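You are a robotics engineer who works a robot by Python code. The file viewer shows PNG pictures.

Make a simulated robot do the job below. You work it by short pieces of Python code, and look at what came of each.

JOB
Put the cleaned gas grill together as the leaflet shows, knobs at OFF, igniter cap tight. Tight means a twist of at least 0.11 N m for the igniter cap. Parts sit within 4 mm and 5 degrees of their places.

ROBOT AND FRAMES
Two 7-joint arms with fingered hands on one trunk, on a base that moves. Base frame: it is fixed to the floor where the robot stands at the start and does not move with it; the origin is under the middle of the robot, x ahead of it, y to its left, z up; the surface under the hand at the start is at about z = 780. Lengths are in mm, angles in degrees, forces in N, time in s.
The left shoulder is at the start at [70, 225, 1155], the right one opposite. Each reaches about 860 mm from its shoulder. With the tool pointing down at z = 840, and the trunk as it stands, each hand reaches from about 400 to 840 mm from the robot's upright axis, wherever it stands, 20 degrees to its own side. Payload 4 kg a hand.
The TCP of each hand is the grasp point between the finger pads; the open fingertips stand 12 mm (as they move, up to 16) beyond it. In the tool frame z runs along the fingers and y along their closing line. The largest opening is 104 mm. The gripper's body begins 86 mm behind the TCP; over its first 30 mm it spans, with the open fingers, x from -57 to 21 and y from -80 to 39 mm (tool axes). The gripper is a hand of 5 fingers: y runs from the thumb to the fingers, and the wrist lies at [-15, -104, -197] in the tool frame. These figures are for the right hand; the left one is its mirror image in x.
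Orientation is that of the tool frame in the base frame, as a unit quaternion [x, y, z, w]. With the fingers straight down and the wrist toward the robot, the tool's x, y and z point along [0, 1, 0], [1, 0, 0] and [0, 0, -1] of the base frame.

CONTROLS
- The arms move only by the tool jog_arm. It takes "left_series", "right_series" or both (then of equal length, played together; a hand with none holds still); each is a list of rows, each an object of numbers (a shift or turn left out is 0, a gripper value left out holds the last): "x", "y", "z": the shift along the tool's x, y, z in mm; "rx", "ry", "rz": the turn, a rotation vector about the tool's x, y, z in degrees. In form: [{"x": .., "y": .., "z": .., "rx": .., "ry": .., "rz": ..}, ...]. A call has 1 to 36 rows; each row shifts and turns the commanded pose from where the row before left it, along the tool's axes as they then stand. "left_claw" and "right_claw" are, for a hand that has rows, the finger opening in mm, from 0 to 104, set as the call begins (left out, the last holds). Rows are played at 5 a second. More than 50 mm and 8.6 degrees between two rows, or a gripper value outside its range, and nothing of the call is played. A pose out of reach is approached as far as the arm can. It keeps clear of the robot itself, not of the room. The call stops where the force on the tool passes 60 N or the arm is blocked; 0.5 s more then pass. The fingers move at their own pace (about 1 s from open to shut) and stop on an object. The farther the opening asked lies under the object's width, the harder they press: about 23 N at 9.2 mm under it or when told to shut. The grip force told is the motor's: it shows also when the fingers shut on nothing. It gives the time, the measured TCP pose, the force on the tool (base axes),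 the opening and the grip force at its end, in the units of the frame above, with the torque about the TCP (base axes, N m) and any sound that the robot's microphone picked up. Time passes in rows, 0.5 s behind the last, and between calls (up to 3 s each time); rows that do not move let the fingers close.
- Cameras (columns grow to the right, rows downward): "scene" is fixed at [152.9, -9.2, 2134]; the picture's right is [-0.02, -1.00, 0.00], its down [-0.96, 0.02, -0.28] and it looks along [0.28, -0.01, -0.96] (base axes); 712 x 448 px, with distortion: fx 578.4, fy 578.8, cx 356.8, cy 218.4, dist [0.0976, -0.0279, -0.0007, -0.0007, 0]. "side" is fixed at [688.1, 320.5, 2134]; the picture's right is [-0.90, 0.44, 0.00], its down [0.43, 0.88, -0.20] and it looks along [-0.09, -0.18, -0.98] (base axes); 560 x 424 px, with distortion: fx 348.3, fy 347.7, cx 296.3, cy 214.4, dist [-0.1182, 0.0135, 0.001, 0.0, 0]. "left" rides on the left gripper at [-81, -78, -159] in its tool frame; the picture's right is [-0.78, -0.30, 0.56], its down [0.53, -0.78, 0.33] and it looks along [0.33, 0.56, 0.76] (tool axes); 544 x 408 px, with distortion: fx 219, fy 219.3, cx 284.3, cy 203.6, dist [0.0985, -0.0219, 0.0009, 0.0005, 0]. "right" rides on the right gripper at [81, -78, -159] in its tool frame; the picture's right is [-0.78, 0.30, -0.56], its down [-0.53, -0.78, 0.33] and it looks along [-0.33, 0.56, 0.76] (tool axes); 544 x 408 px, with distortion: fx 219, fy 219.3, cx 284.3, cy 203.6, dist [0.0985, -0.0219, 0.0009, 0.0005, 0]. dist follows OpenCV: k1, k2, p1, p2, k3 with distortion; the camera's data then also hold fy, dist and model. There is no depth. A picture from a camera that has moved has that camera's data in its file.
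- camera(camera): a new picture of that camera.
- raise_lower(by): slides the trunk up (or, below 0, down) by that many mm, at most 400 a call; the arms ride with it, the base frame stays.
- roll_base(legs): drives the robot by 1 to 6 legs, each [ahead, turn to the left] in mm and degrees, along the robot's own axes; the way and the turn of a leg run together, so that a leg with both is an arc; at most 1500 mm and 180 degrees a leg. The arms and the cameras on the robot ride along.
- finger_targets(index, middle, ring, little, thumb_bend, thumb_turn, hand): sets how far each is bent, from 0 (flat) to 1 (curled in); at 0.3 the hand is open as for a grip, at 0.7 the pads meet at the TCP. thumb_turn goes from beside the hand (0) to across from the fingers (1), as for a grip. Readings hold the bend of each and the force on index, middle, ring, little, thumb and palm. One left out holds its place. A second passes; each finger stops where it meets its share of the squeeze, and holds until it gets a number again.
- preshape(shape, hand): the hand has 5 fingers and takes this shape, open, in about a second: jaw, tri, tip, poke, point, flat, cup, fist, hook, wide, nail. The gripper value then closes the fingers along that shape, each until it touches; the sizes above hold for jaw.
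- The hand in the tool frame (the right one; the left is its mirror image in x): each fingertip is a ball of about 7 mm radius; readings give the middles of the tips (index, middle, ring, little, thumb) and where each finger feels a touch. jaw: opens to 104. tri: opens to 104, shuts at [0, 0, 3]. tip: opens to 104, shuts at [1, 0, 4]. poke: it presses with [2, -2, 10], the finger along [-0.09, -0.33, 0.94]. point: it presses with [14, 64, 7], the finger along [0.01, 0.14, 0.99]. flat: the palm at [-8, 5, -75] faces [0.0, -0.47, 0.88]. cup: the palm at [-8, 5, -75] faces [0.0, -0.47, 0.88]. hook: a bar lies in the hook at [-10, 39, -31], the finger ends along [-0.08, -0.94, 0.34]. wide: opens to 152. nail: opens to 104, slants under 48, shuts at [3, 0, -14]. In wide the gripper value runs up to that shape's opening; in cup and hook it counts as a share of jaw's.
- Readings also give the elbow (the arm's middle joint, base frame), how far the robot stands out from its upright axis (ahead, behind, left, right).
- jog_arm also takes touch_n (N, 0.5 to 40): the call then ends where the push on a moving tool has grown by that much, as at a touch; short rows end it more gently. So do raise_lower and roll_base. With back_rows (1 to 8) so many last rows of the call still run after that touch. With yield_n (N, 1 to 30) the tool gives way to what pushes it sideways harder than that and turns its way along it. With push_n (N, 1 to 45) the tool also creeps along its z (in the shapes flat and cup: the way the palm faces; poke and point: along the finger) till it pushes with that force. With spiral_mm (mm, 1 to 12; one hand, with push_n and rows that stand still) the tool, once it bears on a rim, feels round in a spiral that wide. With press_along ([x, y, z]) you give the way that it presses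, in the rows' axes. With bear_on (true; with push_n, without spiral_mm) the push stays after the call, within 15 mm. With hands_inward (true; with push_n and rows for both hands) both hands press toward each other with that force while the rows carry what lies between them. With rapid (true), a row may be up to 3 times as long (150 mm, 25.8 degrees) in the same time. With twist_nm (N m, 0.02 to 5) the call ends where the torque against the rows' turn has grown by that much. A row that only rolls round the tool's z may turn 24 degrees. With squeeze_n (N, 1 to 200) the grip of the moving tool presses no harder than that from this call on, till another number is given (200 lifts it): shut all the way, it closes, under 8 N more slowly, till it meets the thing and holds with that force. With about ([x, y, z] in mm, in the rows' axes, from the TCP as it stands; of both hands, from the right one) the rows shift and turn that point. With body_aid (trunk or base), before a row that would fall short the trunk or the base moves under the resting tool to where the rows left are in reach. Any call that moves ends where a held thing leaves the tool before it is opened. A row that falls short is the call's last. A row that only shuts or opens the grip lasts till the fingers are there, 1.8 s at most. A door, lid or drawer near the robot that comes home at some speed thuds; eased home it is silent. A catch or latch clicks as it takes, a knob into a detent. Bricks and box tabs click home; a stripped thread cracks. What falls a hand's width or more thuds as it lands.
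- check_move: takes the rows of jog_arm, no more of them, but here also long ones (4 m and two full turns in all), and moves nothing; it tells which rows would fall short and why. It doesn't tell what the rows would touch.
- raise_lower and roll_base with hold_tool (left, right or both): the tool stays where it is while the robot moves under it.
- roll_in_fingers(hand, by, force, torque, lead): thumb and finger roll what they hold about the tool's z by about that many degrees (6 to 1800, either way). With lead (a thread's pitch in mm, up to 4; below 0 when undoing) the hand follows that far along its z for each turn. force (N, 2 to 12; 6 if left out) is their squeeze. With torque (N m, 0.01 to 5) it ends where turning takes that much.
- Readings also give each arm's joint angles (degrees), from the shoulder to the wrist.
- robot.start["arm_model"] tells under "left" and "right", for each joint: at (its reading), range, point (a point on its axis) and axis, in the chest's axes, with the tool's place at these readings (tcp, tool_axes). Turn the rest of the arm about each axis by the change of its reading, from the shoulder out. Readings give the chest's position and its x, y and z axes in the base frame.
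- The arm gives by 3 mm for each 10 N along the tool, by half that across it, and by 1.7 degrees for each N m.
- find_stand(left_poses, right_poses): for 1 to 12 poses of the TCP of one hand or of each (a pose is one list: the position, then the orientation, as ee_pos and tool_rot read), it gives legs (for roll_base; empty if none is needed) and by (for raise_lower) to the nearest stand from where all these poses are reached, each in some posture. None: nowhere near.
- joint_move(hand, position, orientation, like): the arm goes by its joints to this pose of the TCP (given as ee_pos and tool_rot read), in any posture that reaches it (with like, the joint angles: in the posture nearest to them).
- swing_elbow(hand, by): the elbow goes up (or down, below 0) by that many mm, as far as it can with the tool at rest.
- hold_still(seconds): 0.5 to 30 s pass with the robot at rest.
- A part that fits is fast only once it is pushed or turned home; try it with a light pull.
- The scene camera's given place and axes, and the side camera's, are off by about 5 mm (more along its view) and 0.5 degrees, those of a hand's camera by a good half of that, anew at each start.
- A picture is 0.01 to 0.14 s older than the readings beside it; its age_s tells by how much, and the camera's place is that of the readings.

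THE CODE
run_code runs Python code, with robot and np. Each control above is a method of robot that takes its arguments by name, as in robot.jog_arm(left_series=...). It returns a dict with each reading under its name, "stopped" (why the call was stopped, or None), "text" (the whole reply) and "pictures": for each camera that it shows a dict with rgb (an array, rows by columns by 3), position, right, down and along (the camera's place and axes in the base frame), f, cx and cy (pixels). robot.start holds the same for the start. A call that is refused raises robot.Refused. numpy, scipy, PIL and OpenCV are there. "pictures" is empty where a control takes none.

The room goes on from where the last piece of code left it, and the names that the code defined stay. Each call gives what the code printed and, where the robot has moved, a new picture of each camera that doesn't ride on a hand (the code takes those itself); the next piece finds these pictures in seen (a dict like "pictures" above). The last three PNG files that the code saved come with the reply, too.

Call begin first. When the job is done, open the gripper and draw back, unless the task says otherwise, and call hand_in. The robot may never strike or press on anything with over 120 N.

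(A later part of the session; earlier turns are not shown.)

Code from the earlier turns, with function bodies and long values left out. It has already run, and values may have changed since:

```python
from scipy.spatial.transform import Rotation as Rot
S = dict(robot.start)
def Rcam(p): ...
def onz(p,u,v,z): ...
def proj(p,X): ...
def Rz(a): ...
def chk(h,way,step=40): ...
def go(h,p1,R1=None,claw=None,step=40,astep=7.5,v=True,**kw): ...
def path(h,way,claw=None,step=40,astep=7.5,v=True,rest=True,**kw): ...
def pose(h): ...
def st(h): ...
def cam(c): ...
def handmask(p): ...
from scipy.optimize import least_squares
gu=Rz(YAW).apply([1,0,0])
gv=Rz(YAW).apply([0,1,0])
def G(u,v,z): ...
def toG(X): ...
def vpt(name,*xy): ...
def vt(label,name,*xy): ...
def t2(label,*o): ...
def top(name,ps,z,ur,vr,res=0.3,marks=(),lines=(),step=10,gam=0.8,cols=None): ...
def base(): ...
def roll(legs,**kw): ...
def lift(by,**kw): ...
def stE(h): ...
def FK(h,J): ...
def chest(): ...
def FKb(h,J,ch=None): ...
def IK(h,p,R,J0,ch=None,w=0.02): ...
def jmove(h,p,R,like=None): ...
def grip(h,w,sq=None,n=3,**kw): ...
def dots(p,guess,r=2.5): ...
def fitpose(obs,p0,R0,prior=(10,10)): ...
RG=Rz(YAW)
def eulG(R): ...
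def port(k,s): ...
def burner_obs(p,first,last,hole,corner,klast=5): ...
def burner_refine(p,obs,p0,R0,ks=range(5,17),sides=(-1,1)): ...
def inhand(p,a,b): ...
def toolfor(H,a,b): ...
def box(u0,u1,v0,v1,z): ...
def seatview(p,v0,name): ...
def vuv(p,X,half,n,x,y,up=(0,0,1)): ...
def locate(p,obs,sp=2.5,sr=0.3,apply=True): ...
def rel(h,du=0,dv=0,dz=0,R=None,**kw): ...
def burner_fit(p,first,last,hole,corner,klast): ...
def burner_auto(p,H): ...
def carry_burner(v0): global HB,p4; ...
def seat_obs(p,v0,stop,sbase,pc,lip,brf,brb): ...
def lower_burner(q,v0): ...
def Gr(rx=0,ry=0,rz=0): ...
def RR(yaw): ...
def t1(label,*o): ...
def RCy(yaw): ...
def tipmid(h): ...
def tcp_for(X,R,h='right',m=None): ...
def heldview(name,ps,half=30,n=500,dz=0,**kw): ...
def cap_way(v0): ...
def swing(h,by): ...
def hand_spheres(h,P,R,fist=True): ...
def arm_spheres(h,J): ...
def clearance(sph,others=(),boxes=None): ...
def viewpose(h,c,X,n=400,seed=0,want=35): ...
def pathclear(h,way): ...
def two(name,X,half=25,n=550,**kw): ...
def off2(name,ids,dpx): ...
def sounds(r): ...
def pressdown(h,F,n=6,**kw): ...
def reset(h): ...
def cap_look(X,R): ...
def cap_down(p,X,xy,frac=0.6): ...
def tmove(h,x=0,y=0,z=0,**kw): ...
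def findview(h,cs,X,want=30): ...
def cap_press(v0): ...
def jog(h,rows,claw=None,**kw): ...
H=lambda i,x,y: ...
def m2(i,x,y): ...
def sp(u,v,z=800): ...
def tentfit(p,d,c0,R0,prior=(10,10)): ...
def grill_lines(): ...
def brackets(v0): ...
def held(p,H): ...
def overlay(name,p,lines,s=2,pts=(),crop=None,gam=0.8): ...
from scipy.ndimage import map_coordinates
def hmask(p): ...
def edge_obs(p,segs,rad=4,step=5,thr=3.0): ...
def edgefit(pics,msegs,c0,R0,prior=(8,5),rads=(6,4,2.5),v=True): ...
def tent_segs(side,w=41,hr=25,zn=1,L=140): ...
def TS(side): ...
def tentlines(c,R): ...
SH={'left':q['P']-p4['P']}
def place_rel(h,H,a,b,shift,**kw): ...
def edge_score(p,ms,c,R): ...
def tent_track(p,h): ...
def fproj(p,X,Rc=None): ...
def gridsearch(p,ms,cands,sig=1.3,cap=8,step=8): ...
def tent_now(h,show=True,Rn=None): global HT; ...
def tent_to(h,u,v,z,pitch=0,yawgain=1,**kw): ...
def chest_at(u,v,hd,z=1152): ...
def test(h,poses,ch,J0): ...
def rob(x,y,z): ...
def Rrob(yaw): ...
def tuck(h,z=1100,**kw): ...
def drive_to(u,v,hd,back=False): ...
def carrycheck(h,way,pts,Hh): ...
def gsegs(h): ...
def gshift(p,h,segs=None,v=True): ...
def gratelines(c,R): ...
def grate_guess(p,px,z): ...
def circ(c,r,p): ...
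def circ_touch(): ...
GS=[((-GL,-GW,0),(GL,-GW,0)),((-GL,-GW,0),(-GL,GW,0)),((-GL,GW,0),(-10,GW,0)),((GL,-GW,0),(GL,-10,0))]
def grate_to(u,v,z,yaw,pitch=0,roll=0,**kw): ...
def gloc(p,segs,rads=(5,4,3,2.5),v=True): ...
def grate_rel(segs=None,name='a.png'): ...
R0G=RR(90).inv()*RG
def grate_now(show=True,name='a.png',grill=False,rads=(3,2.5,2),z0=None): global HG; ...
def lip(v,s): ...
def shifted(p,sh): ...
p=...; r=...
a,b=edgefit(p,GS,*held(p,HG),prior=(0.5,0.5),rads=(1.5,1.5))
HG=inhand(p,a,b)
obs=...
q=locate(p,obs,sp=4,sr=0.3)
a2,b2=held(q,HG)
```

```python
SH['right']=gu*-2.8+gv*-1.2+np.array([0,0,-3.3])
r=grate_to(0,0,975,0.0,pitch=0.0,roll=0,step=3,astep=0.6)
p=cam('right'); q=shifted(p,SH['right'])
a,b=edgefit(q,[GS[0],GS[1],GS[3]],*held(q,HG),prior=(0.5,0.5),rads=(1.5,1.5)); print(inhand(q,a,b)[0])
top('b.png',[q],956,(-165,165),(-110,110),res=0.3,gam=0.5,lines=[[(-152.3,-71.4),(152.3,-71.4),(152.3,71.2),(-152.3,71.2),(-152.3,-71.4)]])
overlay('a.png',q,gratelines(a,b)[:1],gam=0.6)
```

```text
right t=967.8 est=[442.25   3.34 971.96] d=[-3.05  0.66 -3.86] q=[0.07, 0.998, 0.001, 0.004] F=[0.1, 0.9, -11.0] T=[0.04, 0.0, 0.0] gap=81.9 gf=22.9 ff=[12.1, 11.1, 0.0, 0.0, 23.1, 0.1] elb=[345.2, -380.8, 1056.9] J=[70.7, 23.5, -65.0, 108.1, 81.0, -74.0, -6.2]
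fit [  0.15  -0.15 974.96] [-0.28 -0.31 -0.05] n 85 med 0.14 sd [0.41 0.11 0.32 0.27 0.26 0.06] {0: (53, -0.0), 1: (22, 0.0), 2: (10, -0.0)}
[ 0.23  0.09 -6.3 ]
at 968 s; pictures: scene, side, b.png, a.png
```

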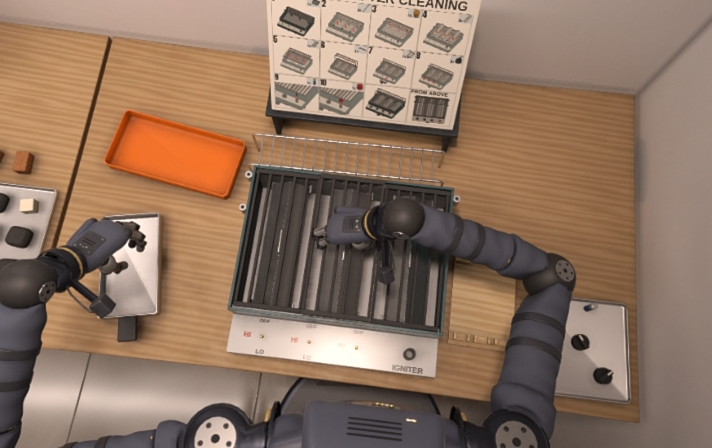

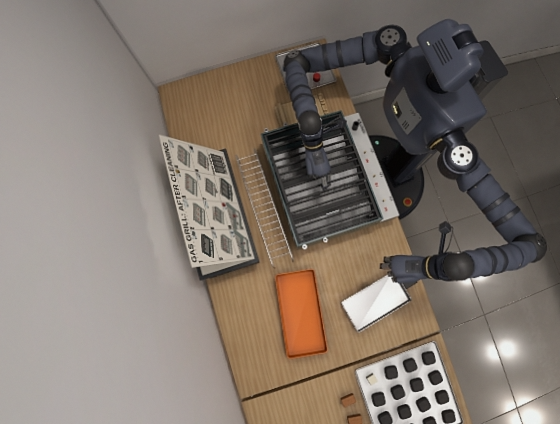

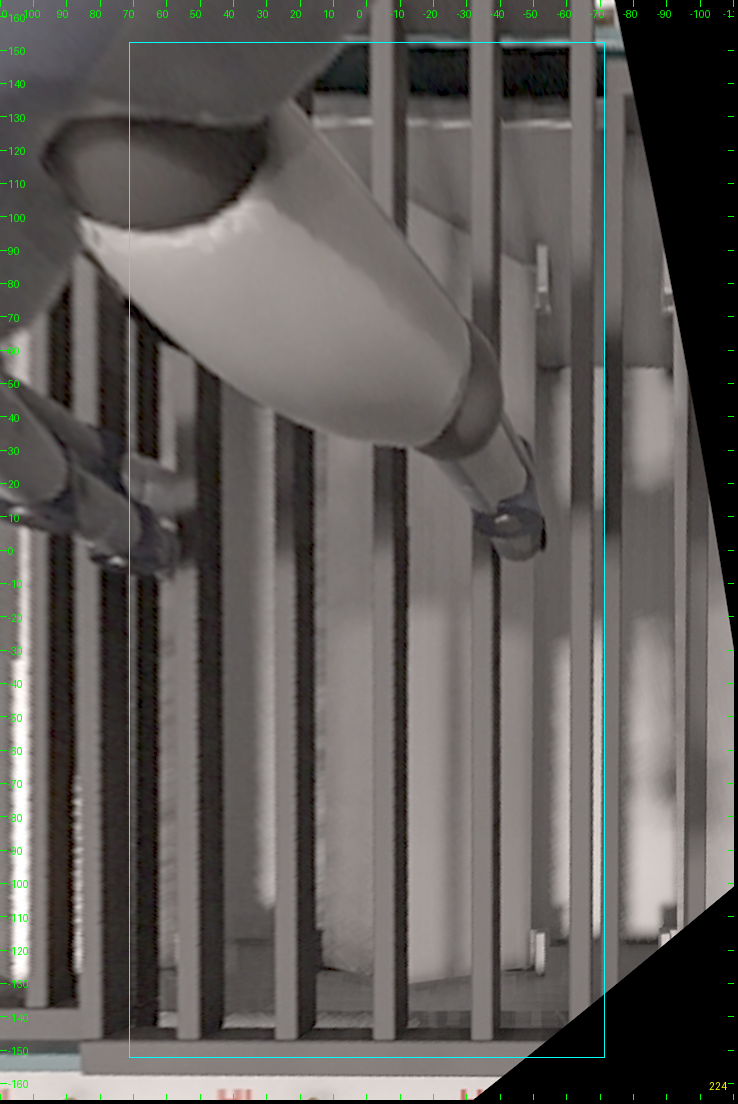

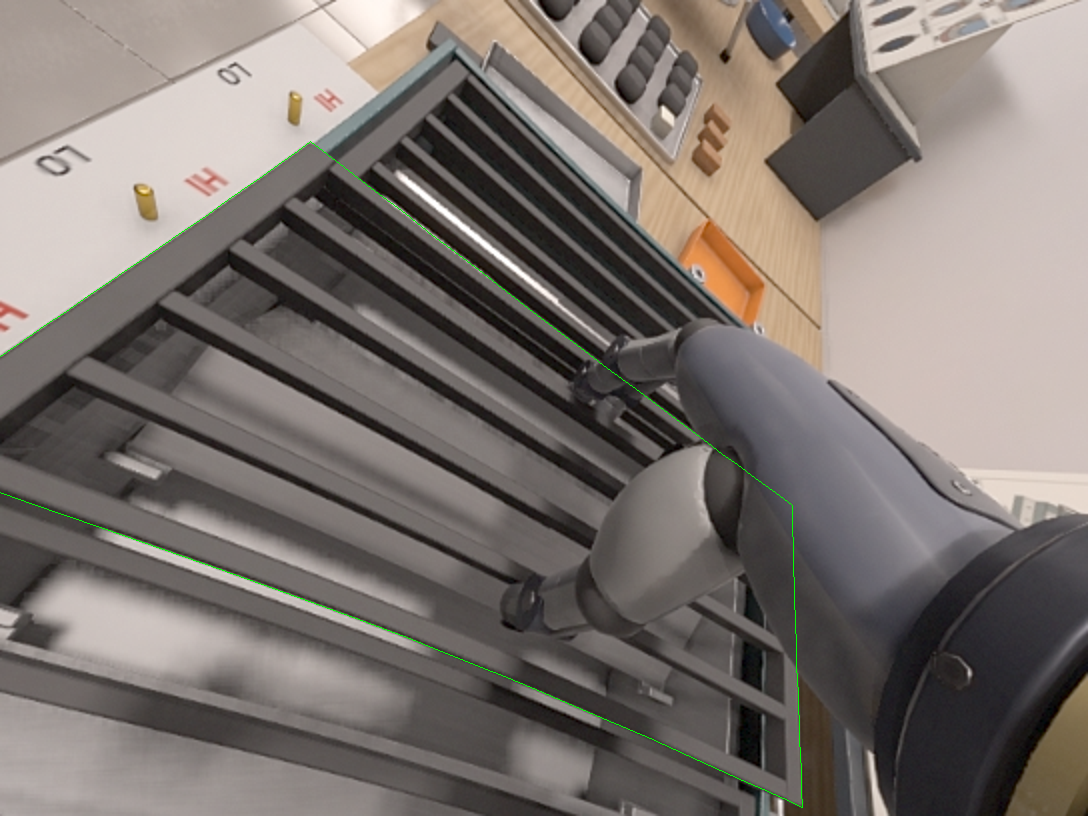

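```python
P,R=pose('right')
r=go('right',P+gv*0.3+gu*0.2+[0,0,-13],Gr(rx=0.2,ry=0.2)*R,step=1.8,touch_n=4); print(sounds(r))
p=cam('right'); q=shifted(p,SH['right'])
overlay('a.png',q,gratelines(*held(q,HG))[:1],gam=0.6)
```

```text
right t=970.2 est=[442.49   3.61 958.96] d=[-3.49 -0.31 -3.36] q=[0.07, 0.998, 0.001, 0.004] F=[0.4, 0.1, -10.4] T=[0.01, 0.01, 0.02] gap=81.9 gf=22.7 ff=[12.4, 10.8, 0.0, 0.0, 23.2, 0.1] elb=[343.0, -379.1, 1051.5] J=[69.4, 23.7, -65.8, 108.1, 79.8, -73.0, -6.8]
[]
at 970 s; pictures: scene, side, a.png
```

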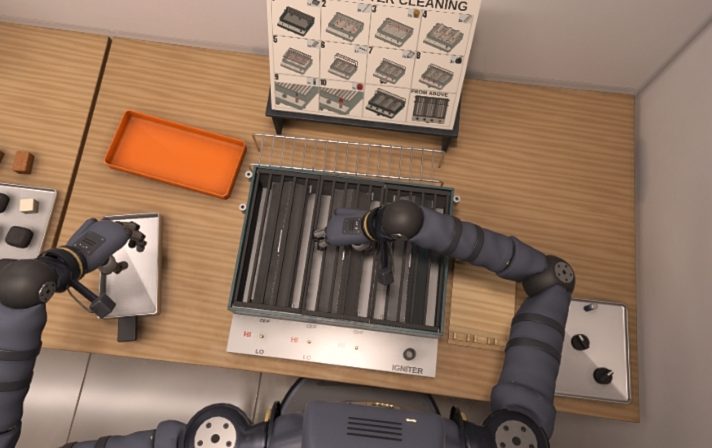

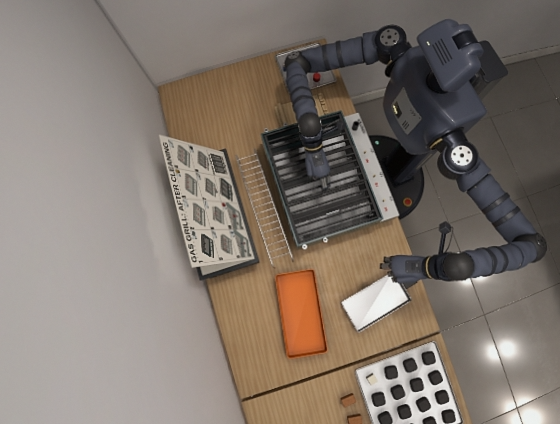

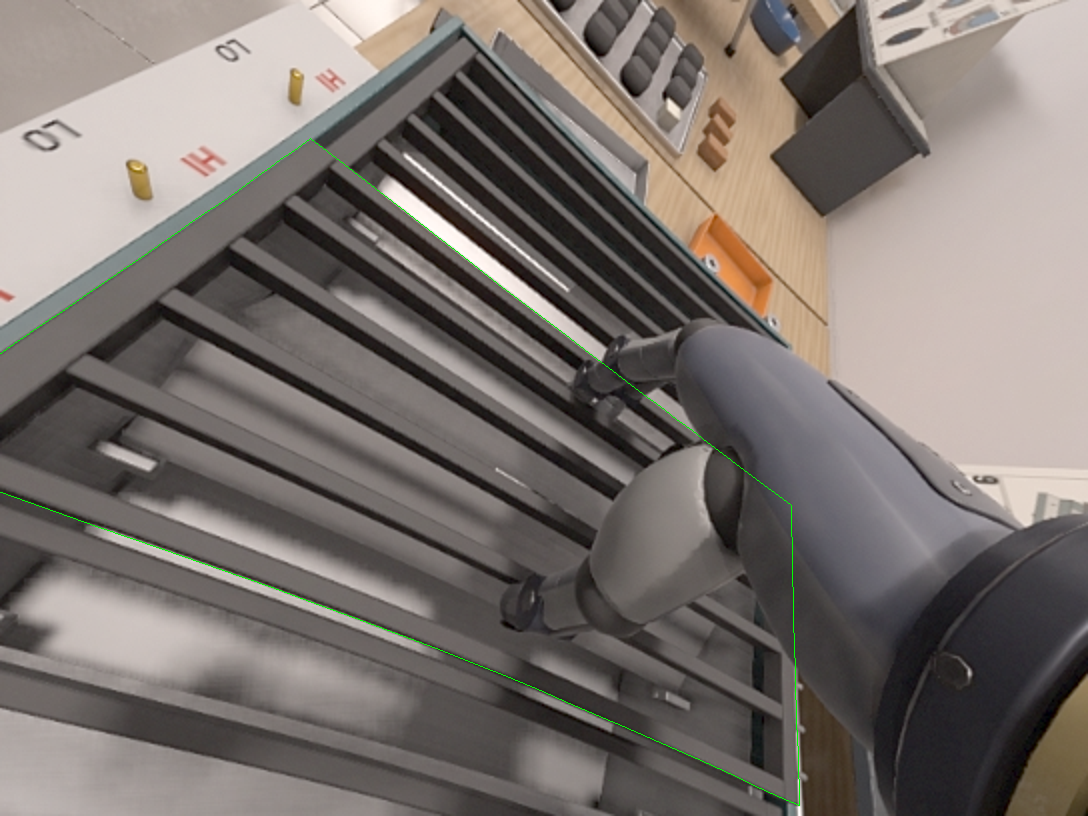

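```python
r=rel('right',0,0,-11,step=1.5,touch_n=9); print(sounds(r))
if S['right_ft_force'][2]>-8.5:
    r=rel('right',0,0,-1.5,step=1)
    r=grip('right',88.5); print(sounds(r)); reset('right')
    r=rel('right',0,0,25,step=3); print(sounds(r))
    r=rel('right',-20,-110,90,step=25)
p=cam('right'); SH['right']=np.zeros(3)
top('b.png',[p],955.5,(-165,165),(-235,235),res=0.42,gam=0.5)
overlay('a.png',p,[],gam=0.55)
```

```text
right t=972.6 est=[442.49   3.61 947.96] d=[-4.49 -0.61 -1.46] q=[0.07, 0.998, 0.003, 0.005] F=[-0.8, 0.5, -3.9] T=[0.1, -0.01, -0.06] gap=82.0 gf=23.3 ff=[11.8, 11.9, 0.1, 0.1, 22.9, 0.1] elb=[341.0, -380.2, 1044.6] J=[68.4, 24.0, -66.2, 108.1, 79.0, -72.1, -7.3]
[]
right t=973.8 est=[442.49   3.61 946.46] d=[-4.49 -0.51 -0.16] q=[0.07, 0.998, 0.003, 0.005] F=[-0.7, -0.4, -0.5] T=[0.09, 0.0, -0.03] gap=82.0 gf=22.9 ff=[11.4, 11.5, 0.0, 0.1, 23.2, 0.1] elb=[338.4, -380.1, 1045.8] J=[68.3, 23.9, -66.2, 108.0, 78.9, -72.1, -7.2]
right t=977.1 est=[438.35   3.83 946.64] d=[-1.25  0.07  0.06] q=[0.072, 0.997, 0.003, 0.005] F=[0.1, 0.9, -0.7] T=[0.0, 0.01, -0.03] gap=89.0 gf=0.0 ff=[0.0, 0.0, 0.1, 0.1, 0.0, 0.0] elb=[338.4, -380.1, 1045.8] J=[68.3, 23.9, -66.2, 108.2, 78.9, -72.2, -6.9]
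   tips [[8.1, 50.6, 3.7], [-7.5, 50.7, 3.9], [-25.1, -6.9, -55.3], [-36.6, -7.6, -62.1], [-0.2, -52.5, 3.3]]
[]
right t=979.6 est=[437.1    4.06 970.15] d=[ 0.    0.14 -1.45] q=[0.071, 0.997, 0.002, 0.005] F=[-0.1, 0.1, 0.7] T=[-0.03, 0.01, -0.01] gap=89.0 gf=0.1 ff=[0.0, 0.0, 0.1, 0.0, 0.0, 0.1] elb=[347.7, -382.1, 1057.6] J=[70.5, 23.3, -64.8, 108.2, 80.7, -74.1, -5.9]
[]
right t=982.4 est=[ 403.25 -101.88 1059.55] d=[ 1.25  0.28 -0.65] q=[0.071, 0.997, 0.003, 0.005] F=[-0.4, 0.3, 0.7] T=[-0.01, 0.01, 0.0] gap=89.0 gf=0.0 ff=[0.0, 0.1, 0.0, 0.0, 0.0, 0.0] elb=[308.8, -458.9, 1095.4] J=[75.5, 38.9, -52.3, 118.1, 97.8, -83.2, -7.2]
at 982 s; pictures: scene, side, b.png, a.png
```

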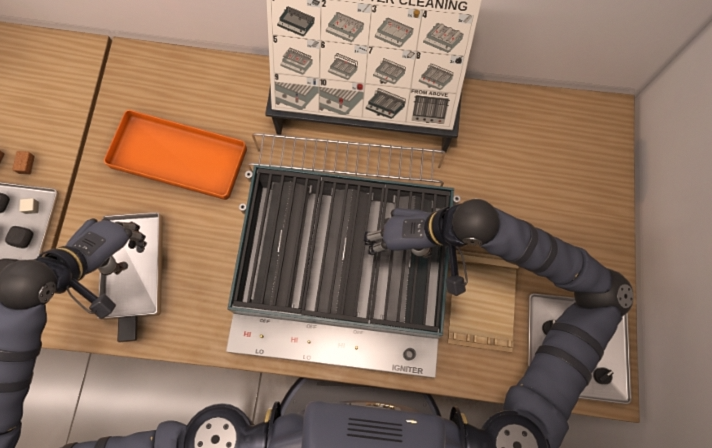

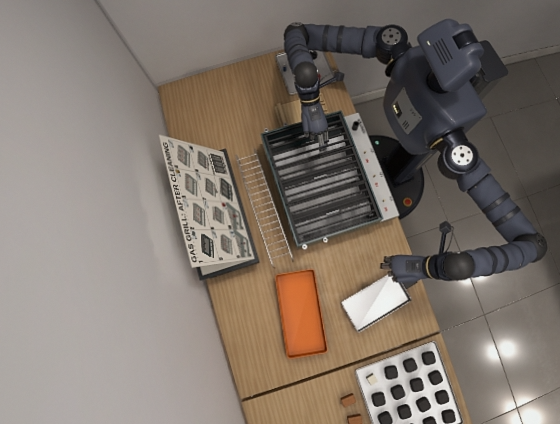

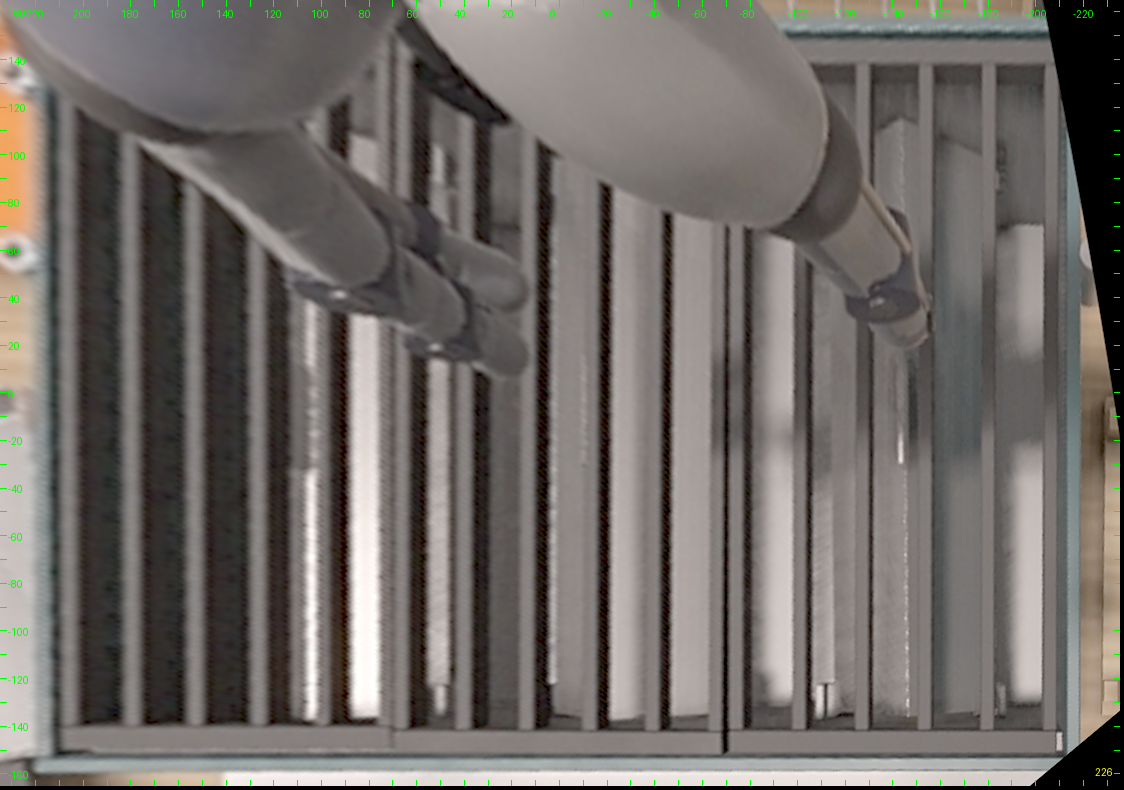

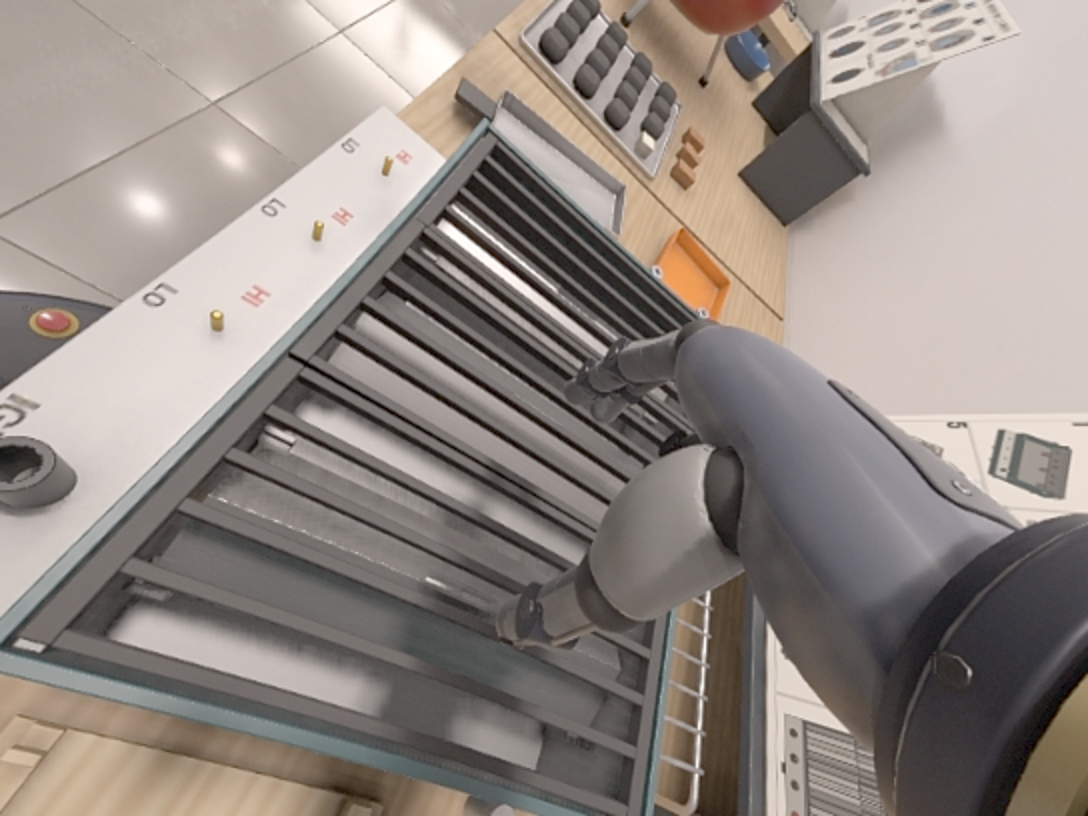

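```python
J0=[72,30,-62,105,85,-75,-10]
for s in [(-372,-83,15),(-372,-83,25),(-375,-150,22)]:
    print(s); test('right',[(G(237,25,853),RR(90)),(G(230,25,1080),RR(90)),(G(97,0,1080),RR(90)),(G(97,0,1030),RR(90)),(G(97,0,995),RR(90))],chest_at(*s,1157),J0)
    test('left',[(G(97,330,1000),RR(-90)),(G(20,300,1000),RR(-45))],chest_at(*s,1157),S['left_joint angles'])
p=cam('scene'); top('a.png',[p],860,(150,330),(-260,300),res=0.45,gam=0.8)
```

```text
(-372, -83, 15)
    [237.  25. 853.] err 0.0 [ 64.  24. -64.  70.  85. -66. -40.] elb [  57. -320. 1031.]
    [ 230.   25. 1080.] err 0.0 [ 85.  22. -57.  71.  92. -85. -28.] elb [  83. -307. 1141.]
    [  97.    0. 1080.] err 0.0 [ 81.  33. -56. 106.  93. -83.  -4.] elb [  70. -371. 1123.]
    [  97.    0. 1030.] err 0.0 [ 75.  35. -58. 109.  89. -79.  -6.] elb [  63. -381. 1096.]
    [ 97.   0. 995.] err 0.0 [ 71.  36. -60. 110.  86. -75.  -7.] elb [  57. -388. 1078.]
    [  97.  330. 1000.] err 0.0 [  79.   46.  -62.   68.  112. -101.  -78.] elb [-189.  431. 1120.]
    [  20.  300. 1000.] err 0.0 [ 72.  72. -61. 111. 103. -69. -24.] elb [-331.  480. 1130.]
(-372, -83, 25)
    [237.  25. 853.] err 0.0 [ 60.  40. -61.  82.  86. -63. -34.] elb [  82. -339. 1032.]
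    [ 230.   25. 1080.] err 0.0 [ 82.  38. -54.  83.  93. -85. -22.] elb [ 110. -317. 1130.]
    [  97.    0. 1080.] err 0.0 [ 78.  48. -52. 115.  95. -83.   0.] elb [  94. -373. 1122.]
    [  97.    0. 1030.] err 0.0 [ 72.  50. -54. 118.  90. -77.  -1.] elb [  85. -386. 1100.]
    [ 97.   0. 995.] err 0.0 [ 68.  51. -56. 119.  87. -73.  -3.] elb [  79. -394. 1086.]
    [  97.  330. 1000.] err 0.0 [  83.   27.  -65.   53.  110. -103.  -84.] elb [-189.  401. 1130.]
    [  20.  300. 1000.] err 0.0 [ 77.  55. -65. 103. 101. -71. -25.] elb [-331.  470. 1118.]
(-375, -150, 22)
    [237.  25. 853.] err 0.0 [ 65.  24. -64.  69.  83. -63. -34.] elb [  81. -338. 1034.]
    [ 230.   25. 1080.] err 0.0 [ 85.  23. -58.  70.  90. -83. -23.] elb [ 104. -322. 1143.]
    [  97.    0. 1080.] err 0.0 [ 82.  32. -57. 104.  89. -82.   2.] elb [ 100. -376. 1126.]
    [  97.    0. 1030.] err 0.0 [ 76.  34. -59. 107.  84. -78.   1.] elb [  95. -387. 1098.]
    [ 97.   0. 995.] err 0.0 [ 72.  35. -61. 108.  81. -75.  -1.] elb [  90. -393. 1080.]
    [  97.  330. 1000.] err 0.1 [  86.   30.  -65.   39.  107. -108.  -96.] elb [-177.  333. 1144.]
    [  20.  300. 1000.] err 0.0 [ 75.  62. -62.  95. 106. -75. -37.] elb [-343.  409. 1121.]
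at 982 s; pictures: a.png
```

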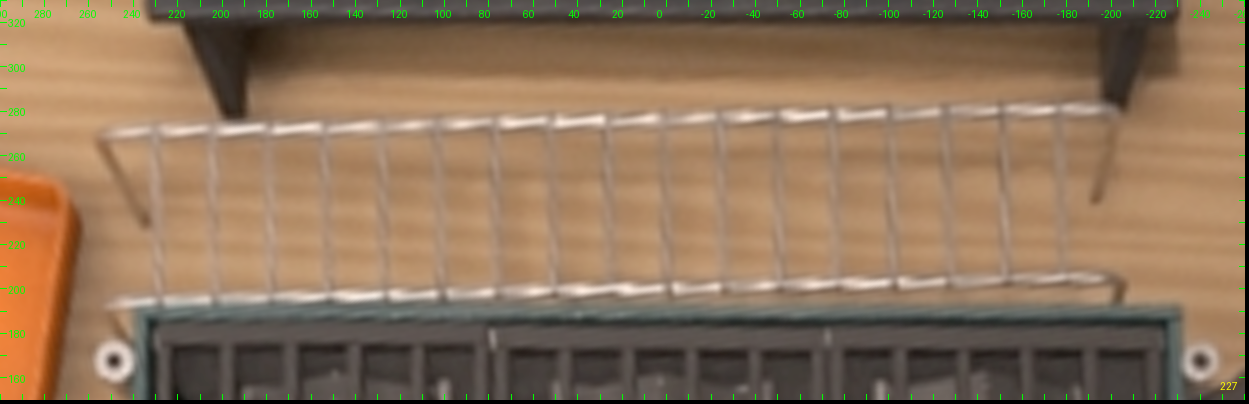

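```python
r=roll([[62,0],[0,17]]); stE('right')
grip('right',88)
way=[(G(120,0,1040),RR(91)),(G(225,37,1000),RR(91.4))]
print(chk('right',way)); path('right',way,step=25); stE('right')
k1=cam('right'); print(k1['id']); overlay('a.png',k1,[],gam=0.7)
```

```text
base G [-368.64  -83.25] heading G 22.93 out [475.0, 270.0, 613.0, 498.0] chest [57.8, -27.8, 1152.9]
   elbow G [  93.55 -340.35 1095.1 ] out [475.0, 270.0, 613.0, 498.0]
right t=986.4 est=[ 470.3   19.9 1058.1] d=[0.  0.3 0. ] q=[-0.08, 0.997, 0.004, 0.004] F=[-0.4, 0.6, 0.0] T=[0.01, 0.0, -0.01] gap=89.0 gf=0.1 ff=[0.0, 0.0, 0.0, 0.0, 0.0, 0.0] elb=[484.6, -347.2, 1095.1] J=[75.5, 39.0, -52.2, 118.2, 97.8, -83.2, -7.3]
   tips [[8.1, 50.6, 3.7], [-7.5, 50.7, 3.9], [-25.1, -6.9, -55.3], [-36.6, -7.6, -62.1], [-0.2, -52.5, 3.3]]
every row is in reach
right fingertips at the last pose, as now bent (base frame): [[664.0, 61.0, 996.0], [680.0, 59.0, 996.0], [691.0, -1.0, 1055.0], [703.0, -3.0, 1062.0], [661.0, -43.0, 997.0]]
right t=989.7 est=[666.38  10.36 998.74] d=[-0.28  1.14 -0.74] q=[0.056, 0.998, -0.001, -0.002] F=[0.2, -0.4, -0.6] T=[0.0, -0.02, 0.01] gap=89.0 gf=0.0 ff=[0.1, 0.0, 0.0, 0.0, 0.1, 0.1] elb=[494.0, -320.4, 1081.6] J=[73.1, 33.8, -54.8, 82.6, 88.3, -79.7, -26.1]
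   elbow G [  99.16 -312.51 1081.6 ] out [665.0, 270.0, 614.0, 476.0]
228
at 990 s; pictures: scene, side, a.png
```

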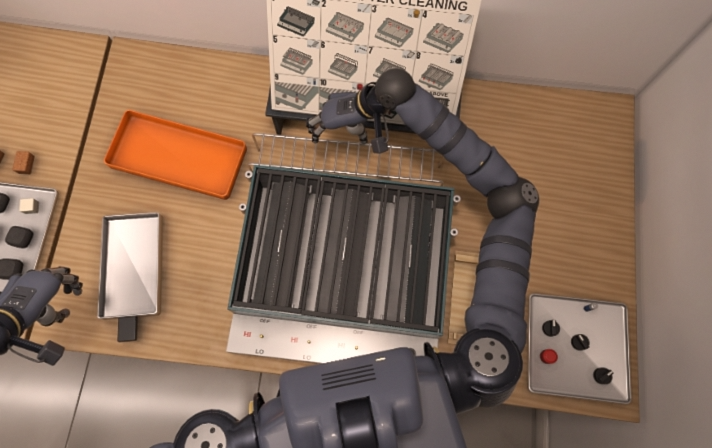

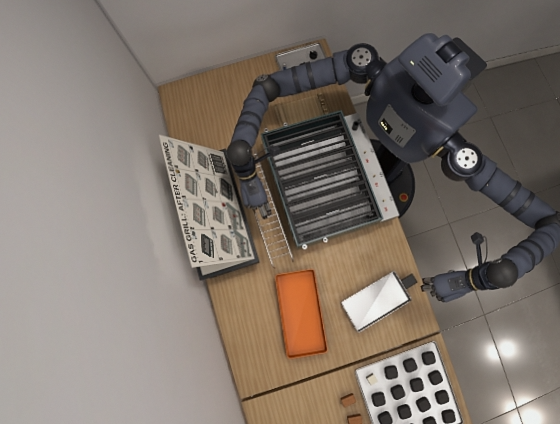

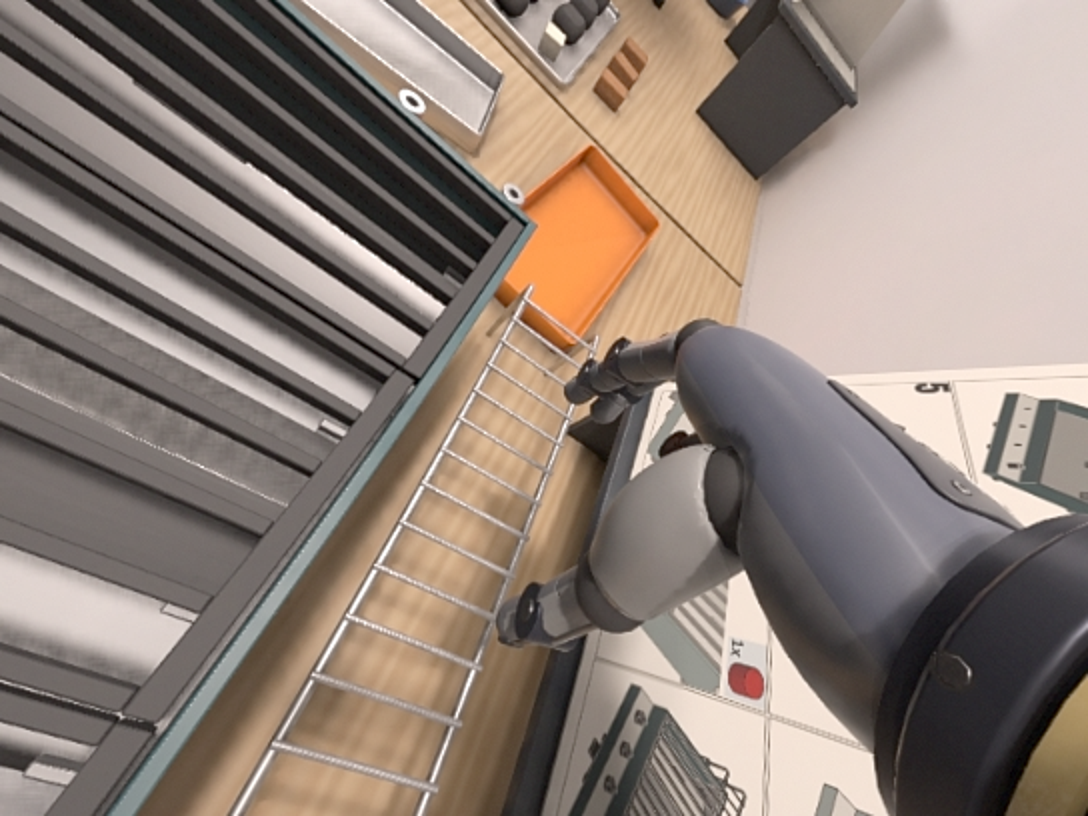

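```python
go('right',G(228,37,915),RR(91.4),step=15); stE('right')
k2=cam('right'); print(k2['id']); overlay('a.png',k2,[],gam=0.7)
top('b.png',[k1,k2],860,(175,320),(-60,275),res=0.27,gam=0.8,cols=1)
```

```text
right t=992.4 est=[670.04   7.11 915.51] d=[ 0.26 -1.01  0.59] q=[0.056, 0.998, -0.002, -0.002] F=[0.2, 0.8, -0.9] T=[-0.04, -0.04, -0.02] gap=89.0 gf=0.0 ff=[0.0, 0.0, 0.0, 0.0, 0.0, 0.0] elb=[477.3, -331.1, 1045.8] J=[65.7, 35.1, -57.4, 82.1, 86.0, -72.1, -30.9]
   elbow G [  84.1  -325.41 1045.8 ] out [668.0, 270.0, 614.0, 481.0]
229
at 992 s; pictures: scene, side, a.png, b.png
```

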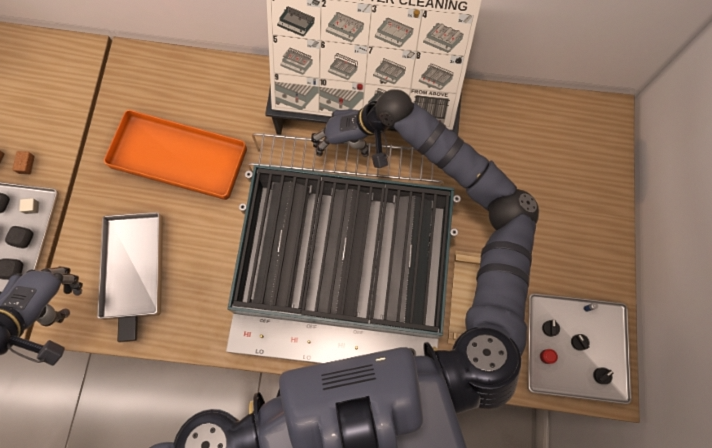

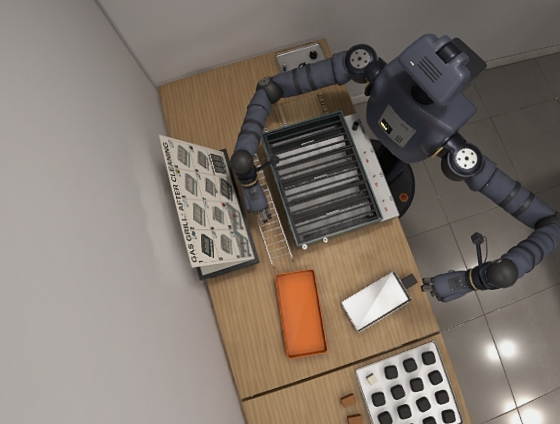

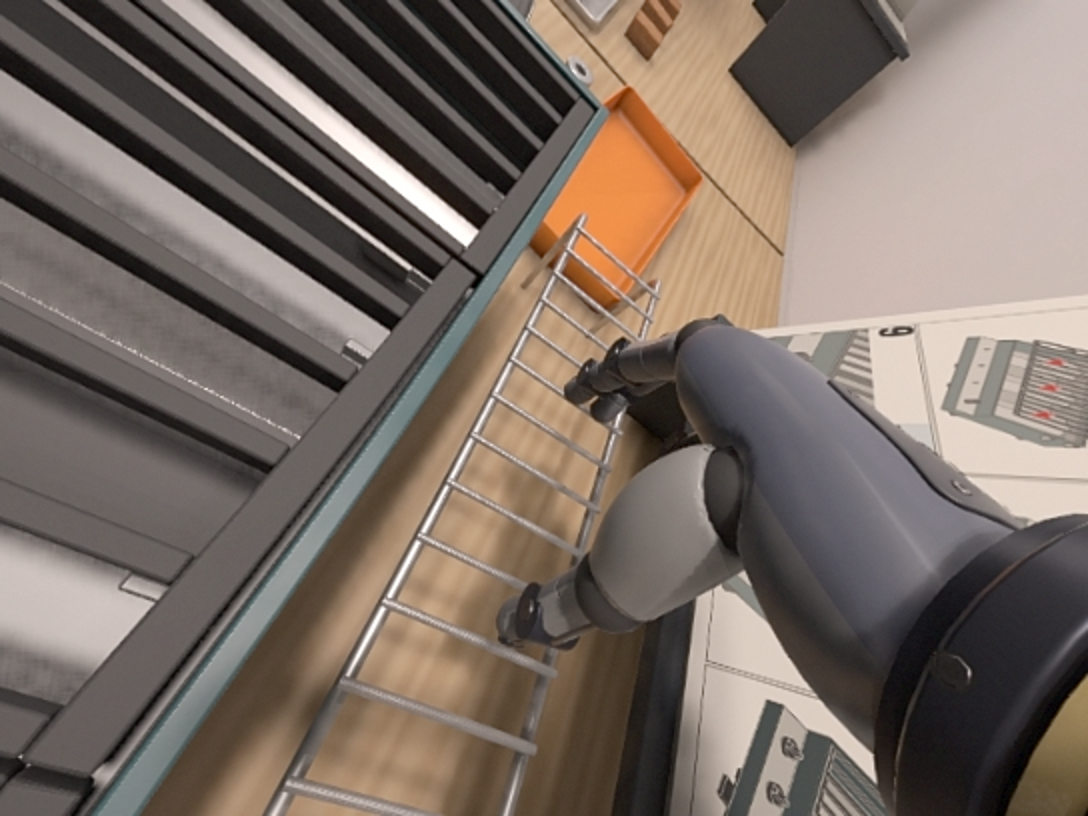

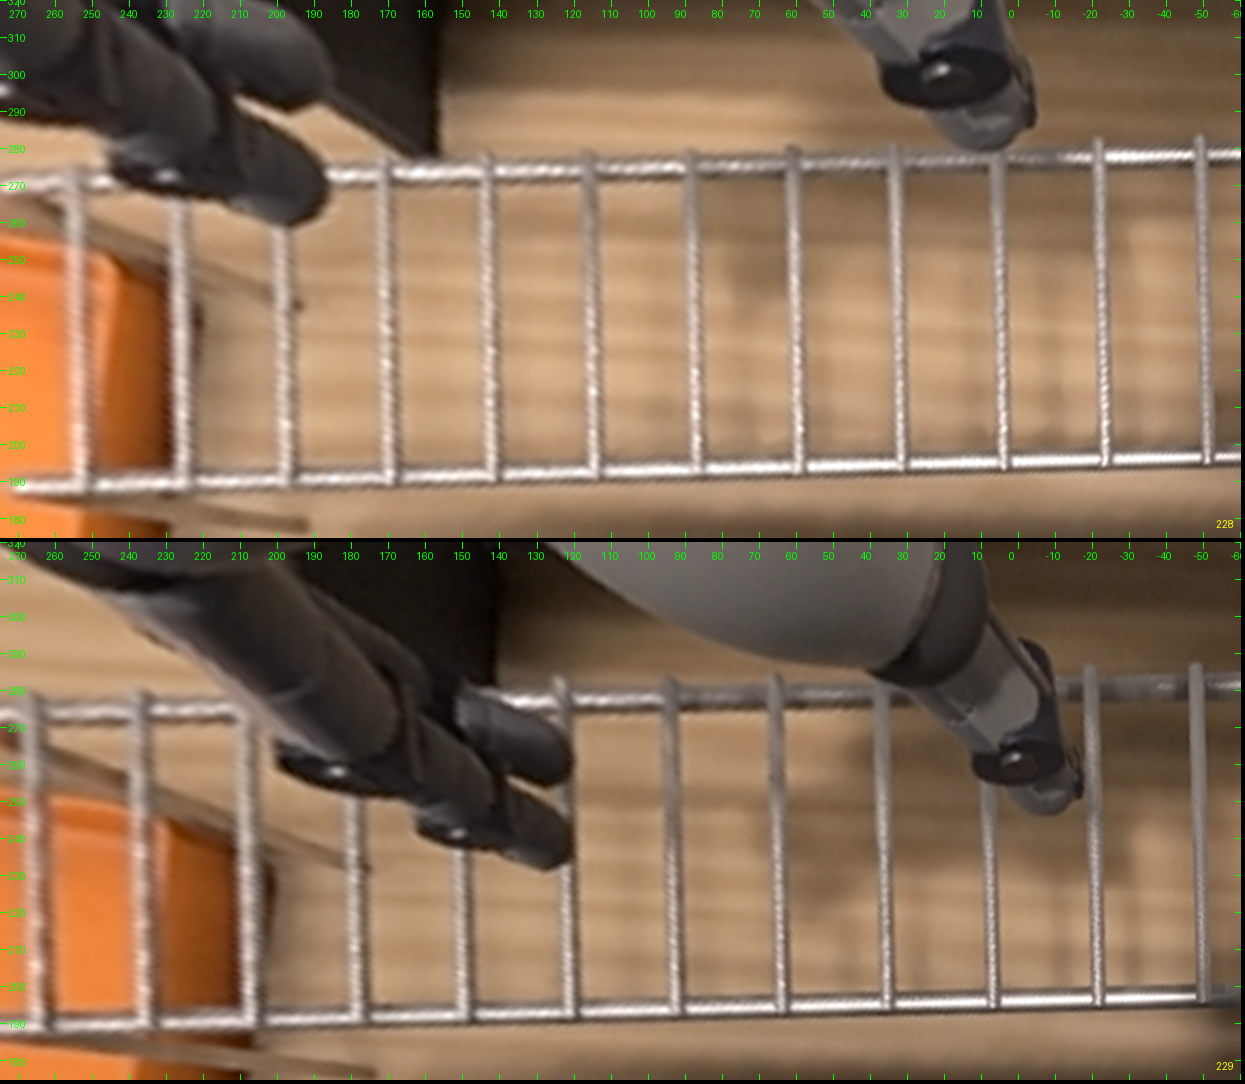

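```python
from scipy.ndimage import gaussian_filter1d
def ridge_obs(p,segs,rad=3,step=5,thr=4.0,mask=None):
    img=np.sqrt(np.asarray(p['rgb']).astype(np.float32)[...,2]/255)*255; M=hmask(p) if mask is None else mask; out=[]; Hh,W=M.shape
    for k,(A,B,dia) in enumerate(segs):
        n=max(3,int(np.linalg.norm(B-A)/step))
        for t in (np.arange(n)+.5)/n:
            X=A+(B-A)*t; Xc=(X-p['position'])@Rcam(p)
            if Xc[2]<=0 or Xc[0]**2+Xc[1]**2>2.6*Xc[2]**2: continue
            q,q2=proj(p,[X,X+(B-A)*1e-3]); d=(q2-q)/np.linalg.norm(q2-q); nn=np.array([-d[1],d[0]])
            e=np.cross(B-A,X-p['position']); e/=np.linalg.norm(e); w=abs((proj(p,X+e*dia/2)[0]-q)@nn)
            if not(rad+4<q[0]<W-rad-5 and rad+4<q[1]<Hh-rad-5) or not M[int(q[1]),int(q[0])]: continue
            ss=np.arange(-rad-2*w-3,rad+2*w+3.01,0.25)
            pr=np.mean([map_coordinates(img,[q[1]+nn[1]*ss+d[1]*e_,q[0]+nn[0]*ss+d[0]*e_],order=1) for e_ in(-1,0,1)],0)
            sg=max(0.7,w*0.8)*4; g=-gaussian_filter1d(pr,sg,order=2)*sg**2; ok=abs(ss)<=rad
            j=int(np.argmax(np.where(ok,g*np.exp(-.5*(ss/(rad*1.2))**2),-1e9)))
            while g[j+1]>g[j] or g[j-1]>g[j]: 
                j+=1 if g[j+1]>g[j] else -1
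                if not ok[j]: break
            if g[j]<thr or not ok[j]: continue
            s0=ss[j]+0.25*0.5*(g[j-1]-g[j+1])/(g[j-1]-2*g[j]+g[j+1]); out.append((k,t,q+nn*s0,nn,g[j]))
    return out
RKP=dict(pitch=24.85,hw=3.7,a=37.15,span=226.3,leg=105.)
def racksegs(P=RKP,legs=False):
    L=[((s*P['a'],-205,0),(s*P['a'],205,0),5) for s in (-1,1)]+[((-32,k*P['pitch'],P['hw']),(32,k*P['pitch'],P['hw']),3.3) for k in range(-8,9)]
    if legs: L+=[((s*P['a'],t*P['span'],-25),(s*P['a'],t*P['span'],-P['leg']+5),5) for t in (1,-1) for s in (-1,1)]
    return L
def racklines(c,R,P=RKP):
    L=[[(s*P['a'],-P['span'],-P['leg']),(s*P['a'],-P['span'],-15),(s*P['a'],-P['span']+15,0),(s*P['a'],P['span']-15,0),(s*P['a'],P['span'],-15),(s*P['a'],P['span'],-P['leg'])] for s in (-1,1)]+[[x[0],x[1]] for x in racksegs(P)[2:]]
    return [[c+R.apply(q) for q in l] for l in L]
def rackfit(pics,c0,R0,prior=(4,2),rads=(4,3,2),free=(),v=True,P=None,legs=False):
    P=dict(P or RKP); c,R=c0,R0; pics=[pics] if isinstance(pics,dict) else pics; x=np.r_[np.zeros(6),[P[k] for k in free]]
    for rad in rads:
        ob=[(p,ridge_obs(p,[(c+R.apply(a),c+R.apply(b),d) for a,b,d in racksegs(P,legs)],rad)) for p in pics]; ob=[(p,o) for p,o in ob if len(o)]
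        def f(x):
            Q=dict(P); Q.update(zip(free,x[6:])); ms=np.array([s[:2] for s in racksegs(Q,legs)],float); Rr=Rot.from_rotvec(np.radians(x[3:6]))*R0; out=[]
            for p,o in ob:
                k=np.array([q[0] for q in o]); t=np.array([q[1] for q in o])[:,None]; m=ms[k,0]+(ms[k,1]-ms[k,0])*t
                out.append(((proj(p,c0+x[:3]+Rr.apply(m))-np.array([q[2] for q in o]))*np.array([q[3] for q in o])).sum(1)/0.5)
            return np.r_[np.concatenate(out),x[:3]/prior[0],x[3:6]/prior[1]]
        s=least_squares(f,x,loss='cauchy'); x=s.x; c=c0+x[:3]; R=Rot.from_rotvec(np.radians(x[3:6]))*R0; P.update(zip(free,x[6:]))
    if v: print('rack',toG(c),eulG(R),'n',len(s.fun)-6,'med',round(float(np.median(abs(s.fun[:-6]))*0.5),2),'sd',np.sqrt(np.diag(np.linalg.inv(s.jac.T@s.jac))),{k:round(float(P[k]),2) for k in free})
    return c,R,P
c,R,P_=rackfit([k2],G(237,22,886.5),RG*Rz(1.4),rads=(6,4,3,2),free=('pitch',),prior=(4,0.5))
c,R,P_=rackfit([k1,k2],c,R,rads=(3,2),free=('pitch','a','hw'),P=P_)
overlay('a.png',k2,racklines(c,R,P_),gam=0.7); overlay('b.png',k1,racklines(c,R,P_),gam=0.7)
```

```text
rack [239.52  25.1  888.96] [ 0.22 -0.39  1.41] n 106 med 0.19 sd [0.7  0.47 1.36 0.15 0.53 0.12 0.2 ] {'pitch': 24.22}
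rack [234.1   26.33 900.02] [ 0.01 -0.63  1.08] n 275 med 0.23 sd [1.05 0.22 2.38 0.12 0.4  0.11 0.07 0.5  2.53] {'pitch': 25.03, 'a': 34.7, 'hw': -12.05}
at 992 s; pictures: a.png, b.png
```

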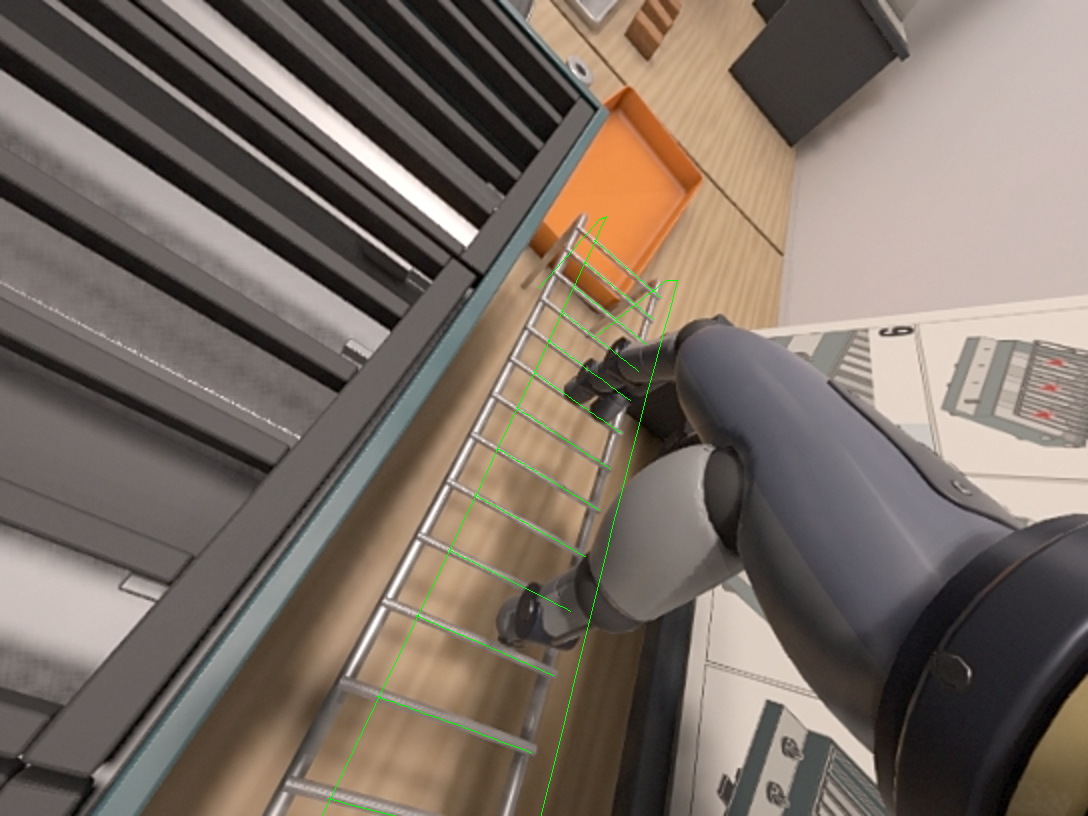

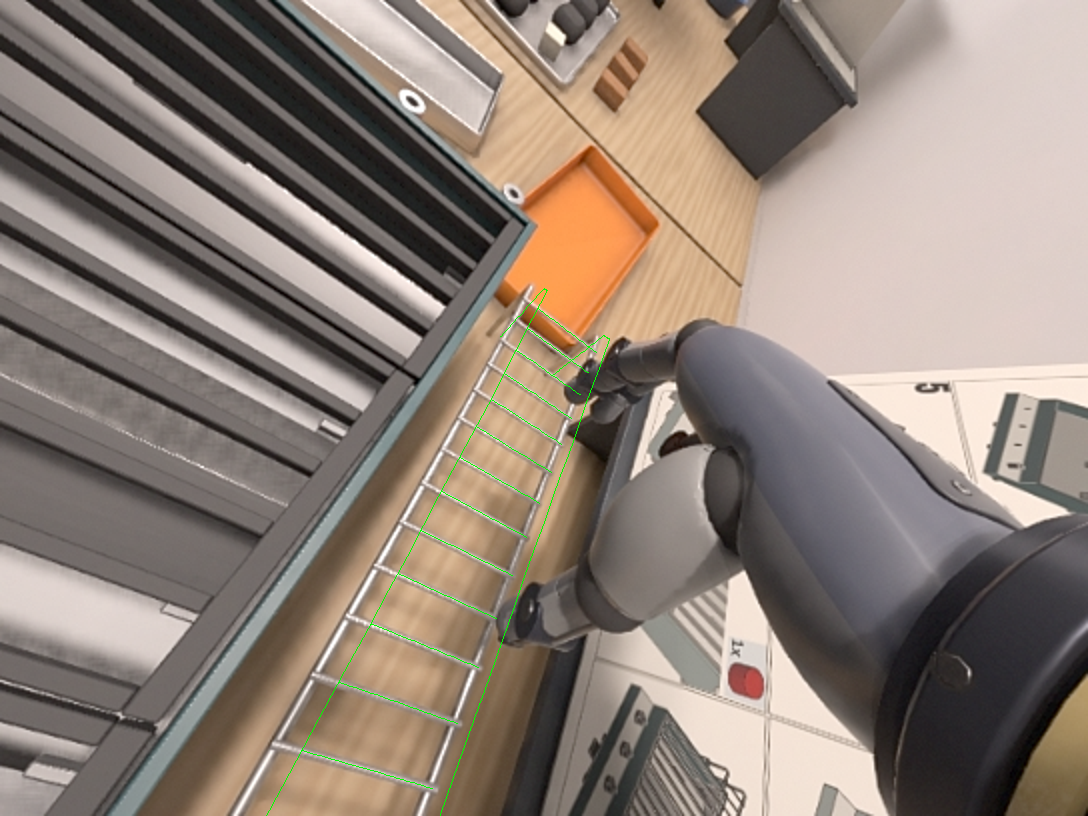

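```python
c,R,P_=rackfit([k2],G(226,25,886),RG*Rz(1.4),rads=(5,4,3,2),free=('pitch',),prior=(4,0.5))
c,R,P_=rackfit([k1],c,R,rads=(3,2),free=('pitch',),prior=(4,0.5),P=P_)
c,R,P_=rackfit([k1,k2],c,R,rads=(3,2),free=('pitch',),P=P_)
overlay('a.png',k2,racklines(c,R,P_),gam=0.7,s=4,crop=(190,90,400,330))
t1('front-left tip',H(228,489,336),H(229,523,287))
print(toG(onz(k2,*m2(0,523,287),782)),toG(onz(k1,*m2(0,489,336),782)),toG(onz(k2,*m2(0,590,333),782)))
```

```text
rack [227.29  25.84 886.17] [ 0.13 -0.05  1.52] n 187 med 0.13 sd [0.24 0.25 0.68 0.11 0.32 0.05 0.1 ] {'pitch': 24.61}
rack [227.72  25.32 887.09] [0.28 0.08 1.46] n 234 med 0.08 sd [0.22 0.19 0.78 0.12 0.38 0.05 0.08] {'pitch': 24.74}
rack [228.01  26.12 884.95] [-0.14 -0.69  1.47] n 416 med 0.24 sd [0.13 0.13 0.41 0.09 0.27 0.04 0.05] {'pitch': 24.98}
front-left tip G [186.87 252.16 784.32] [1.0, 1.0]
[186.18 254.51 782.  ] [188.09 253.99 782.  ] [263.7  262.88 782.  ]
at 992 s; pictures: a.png
```

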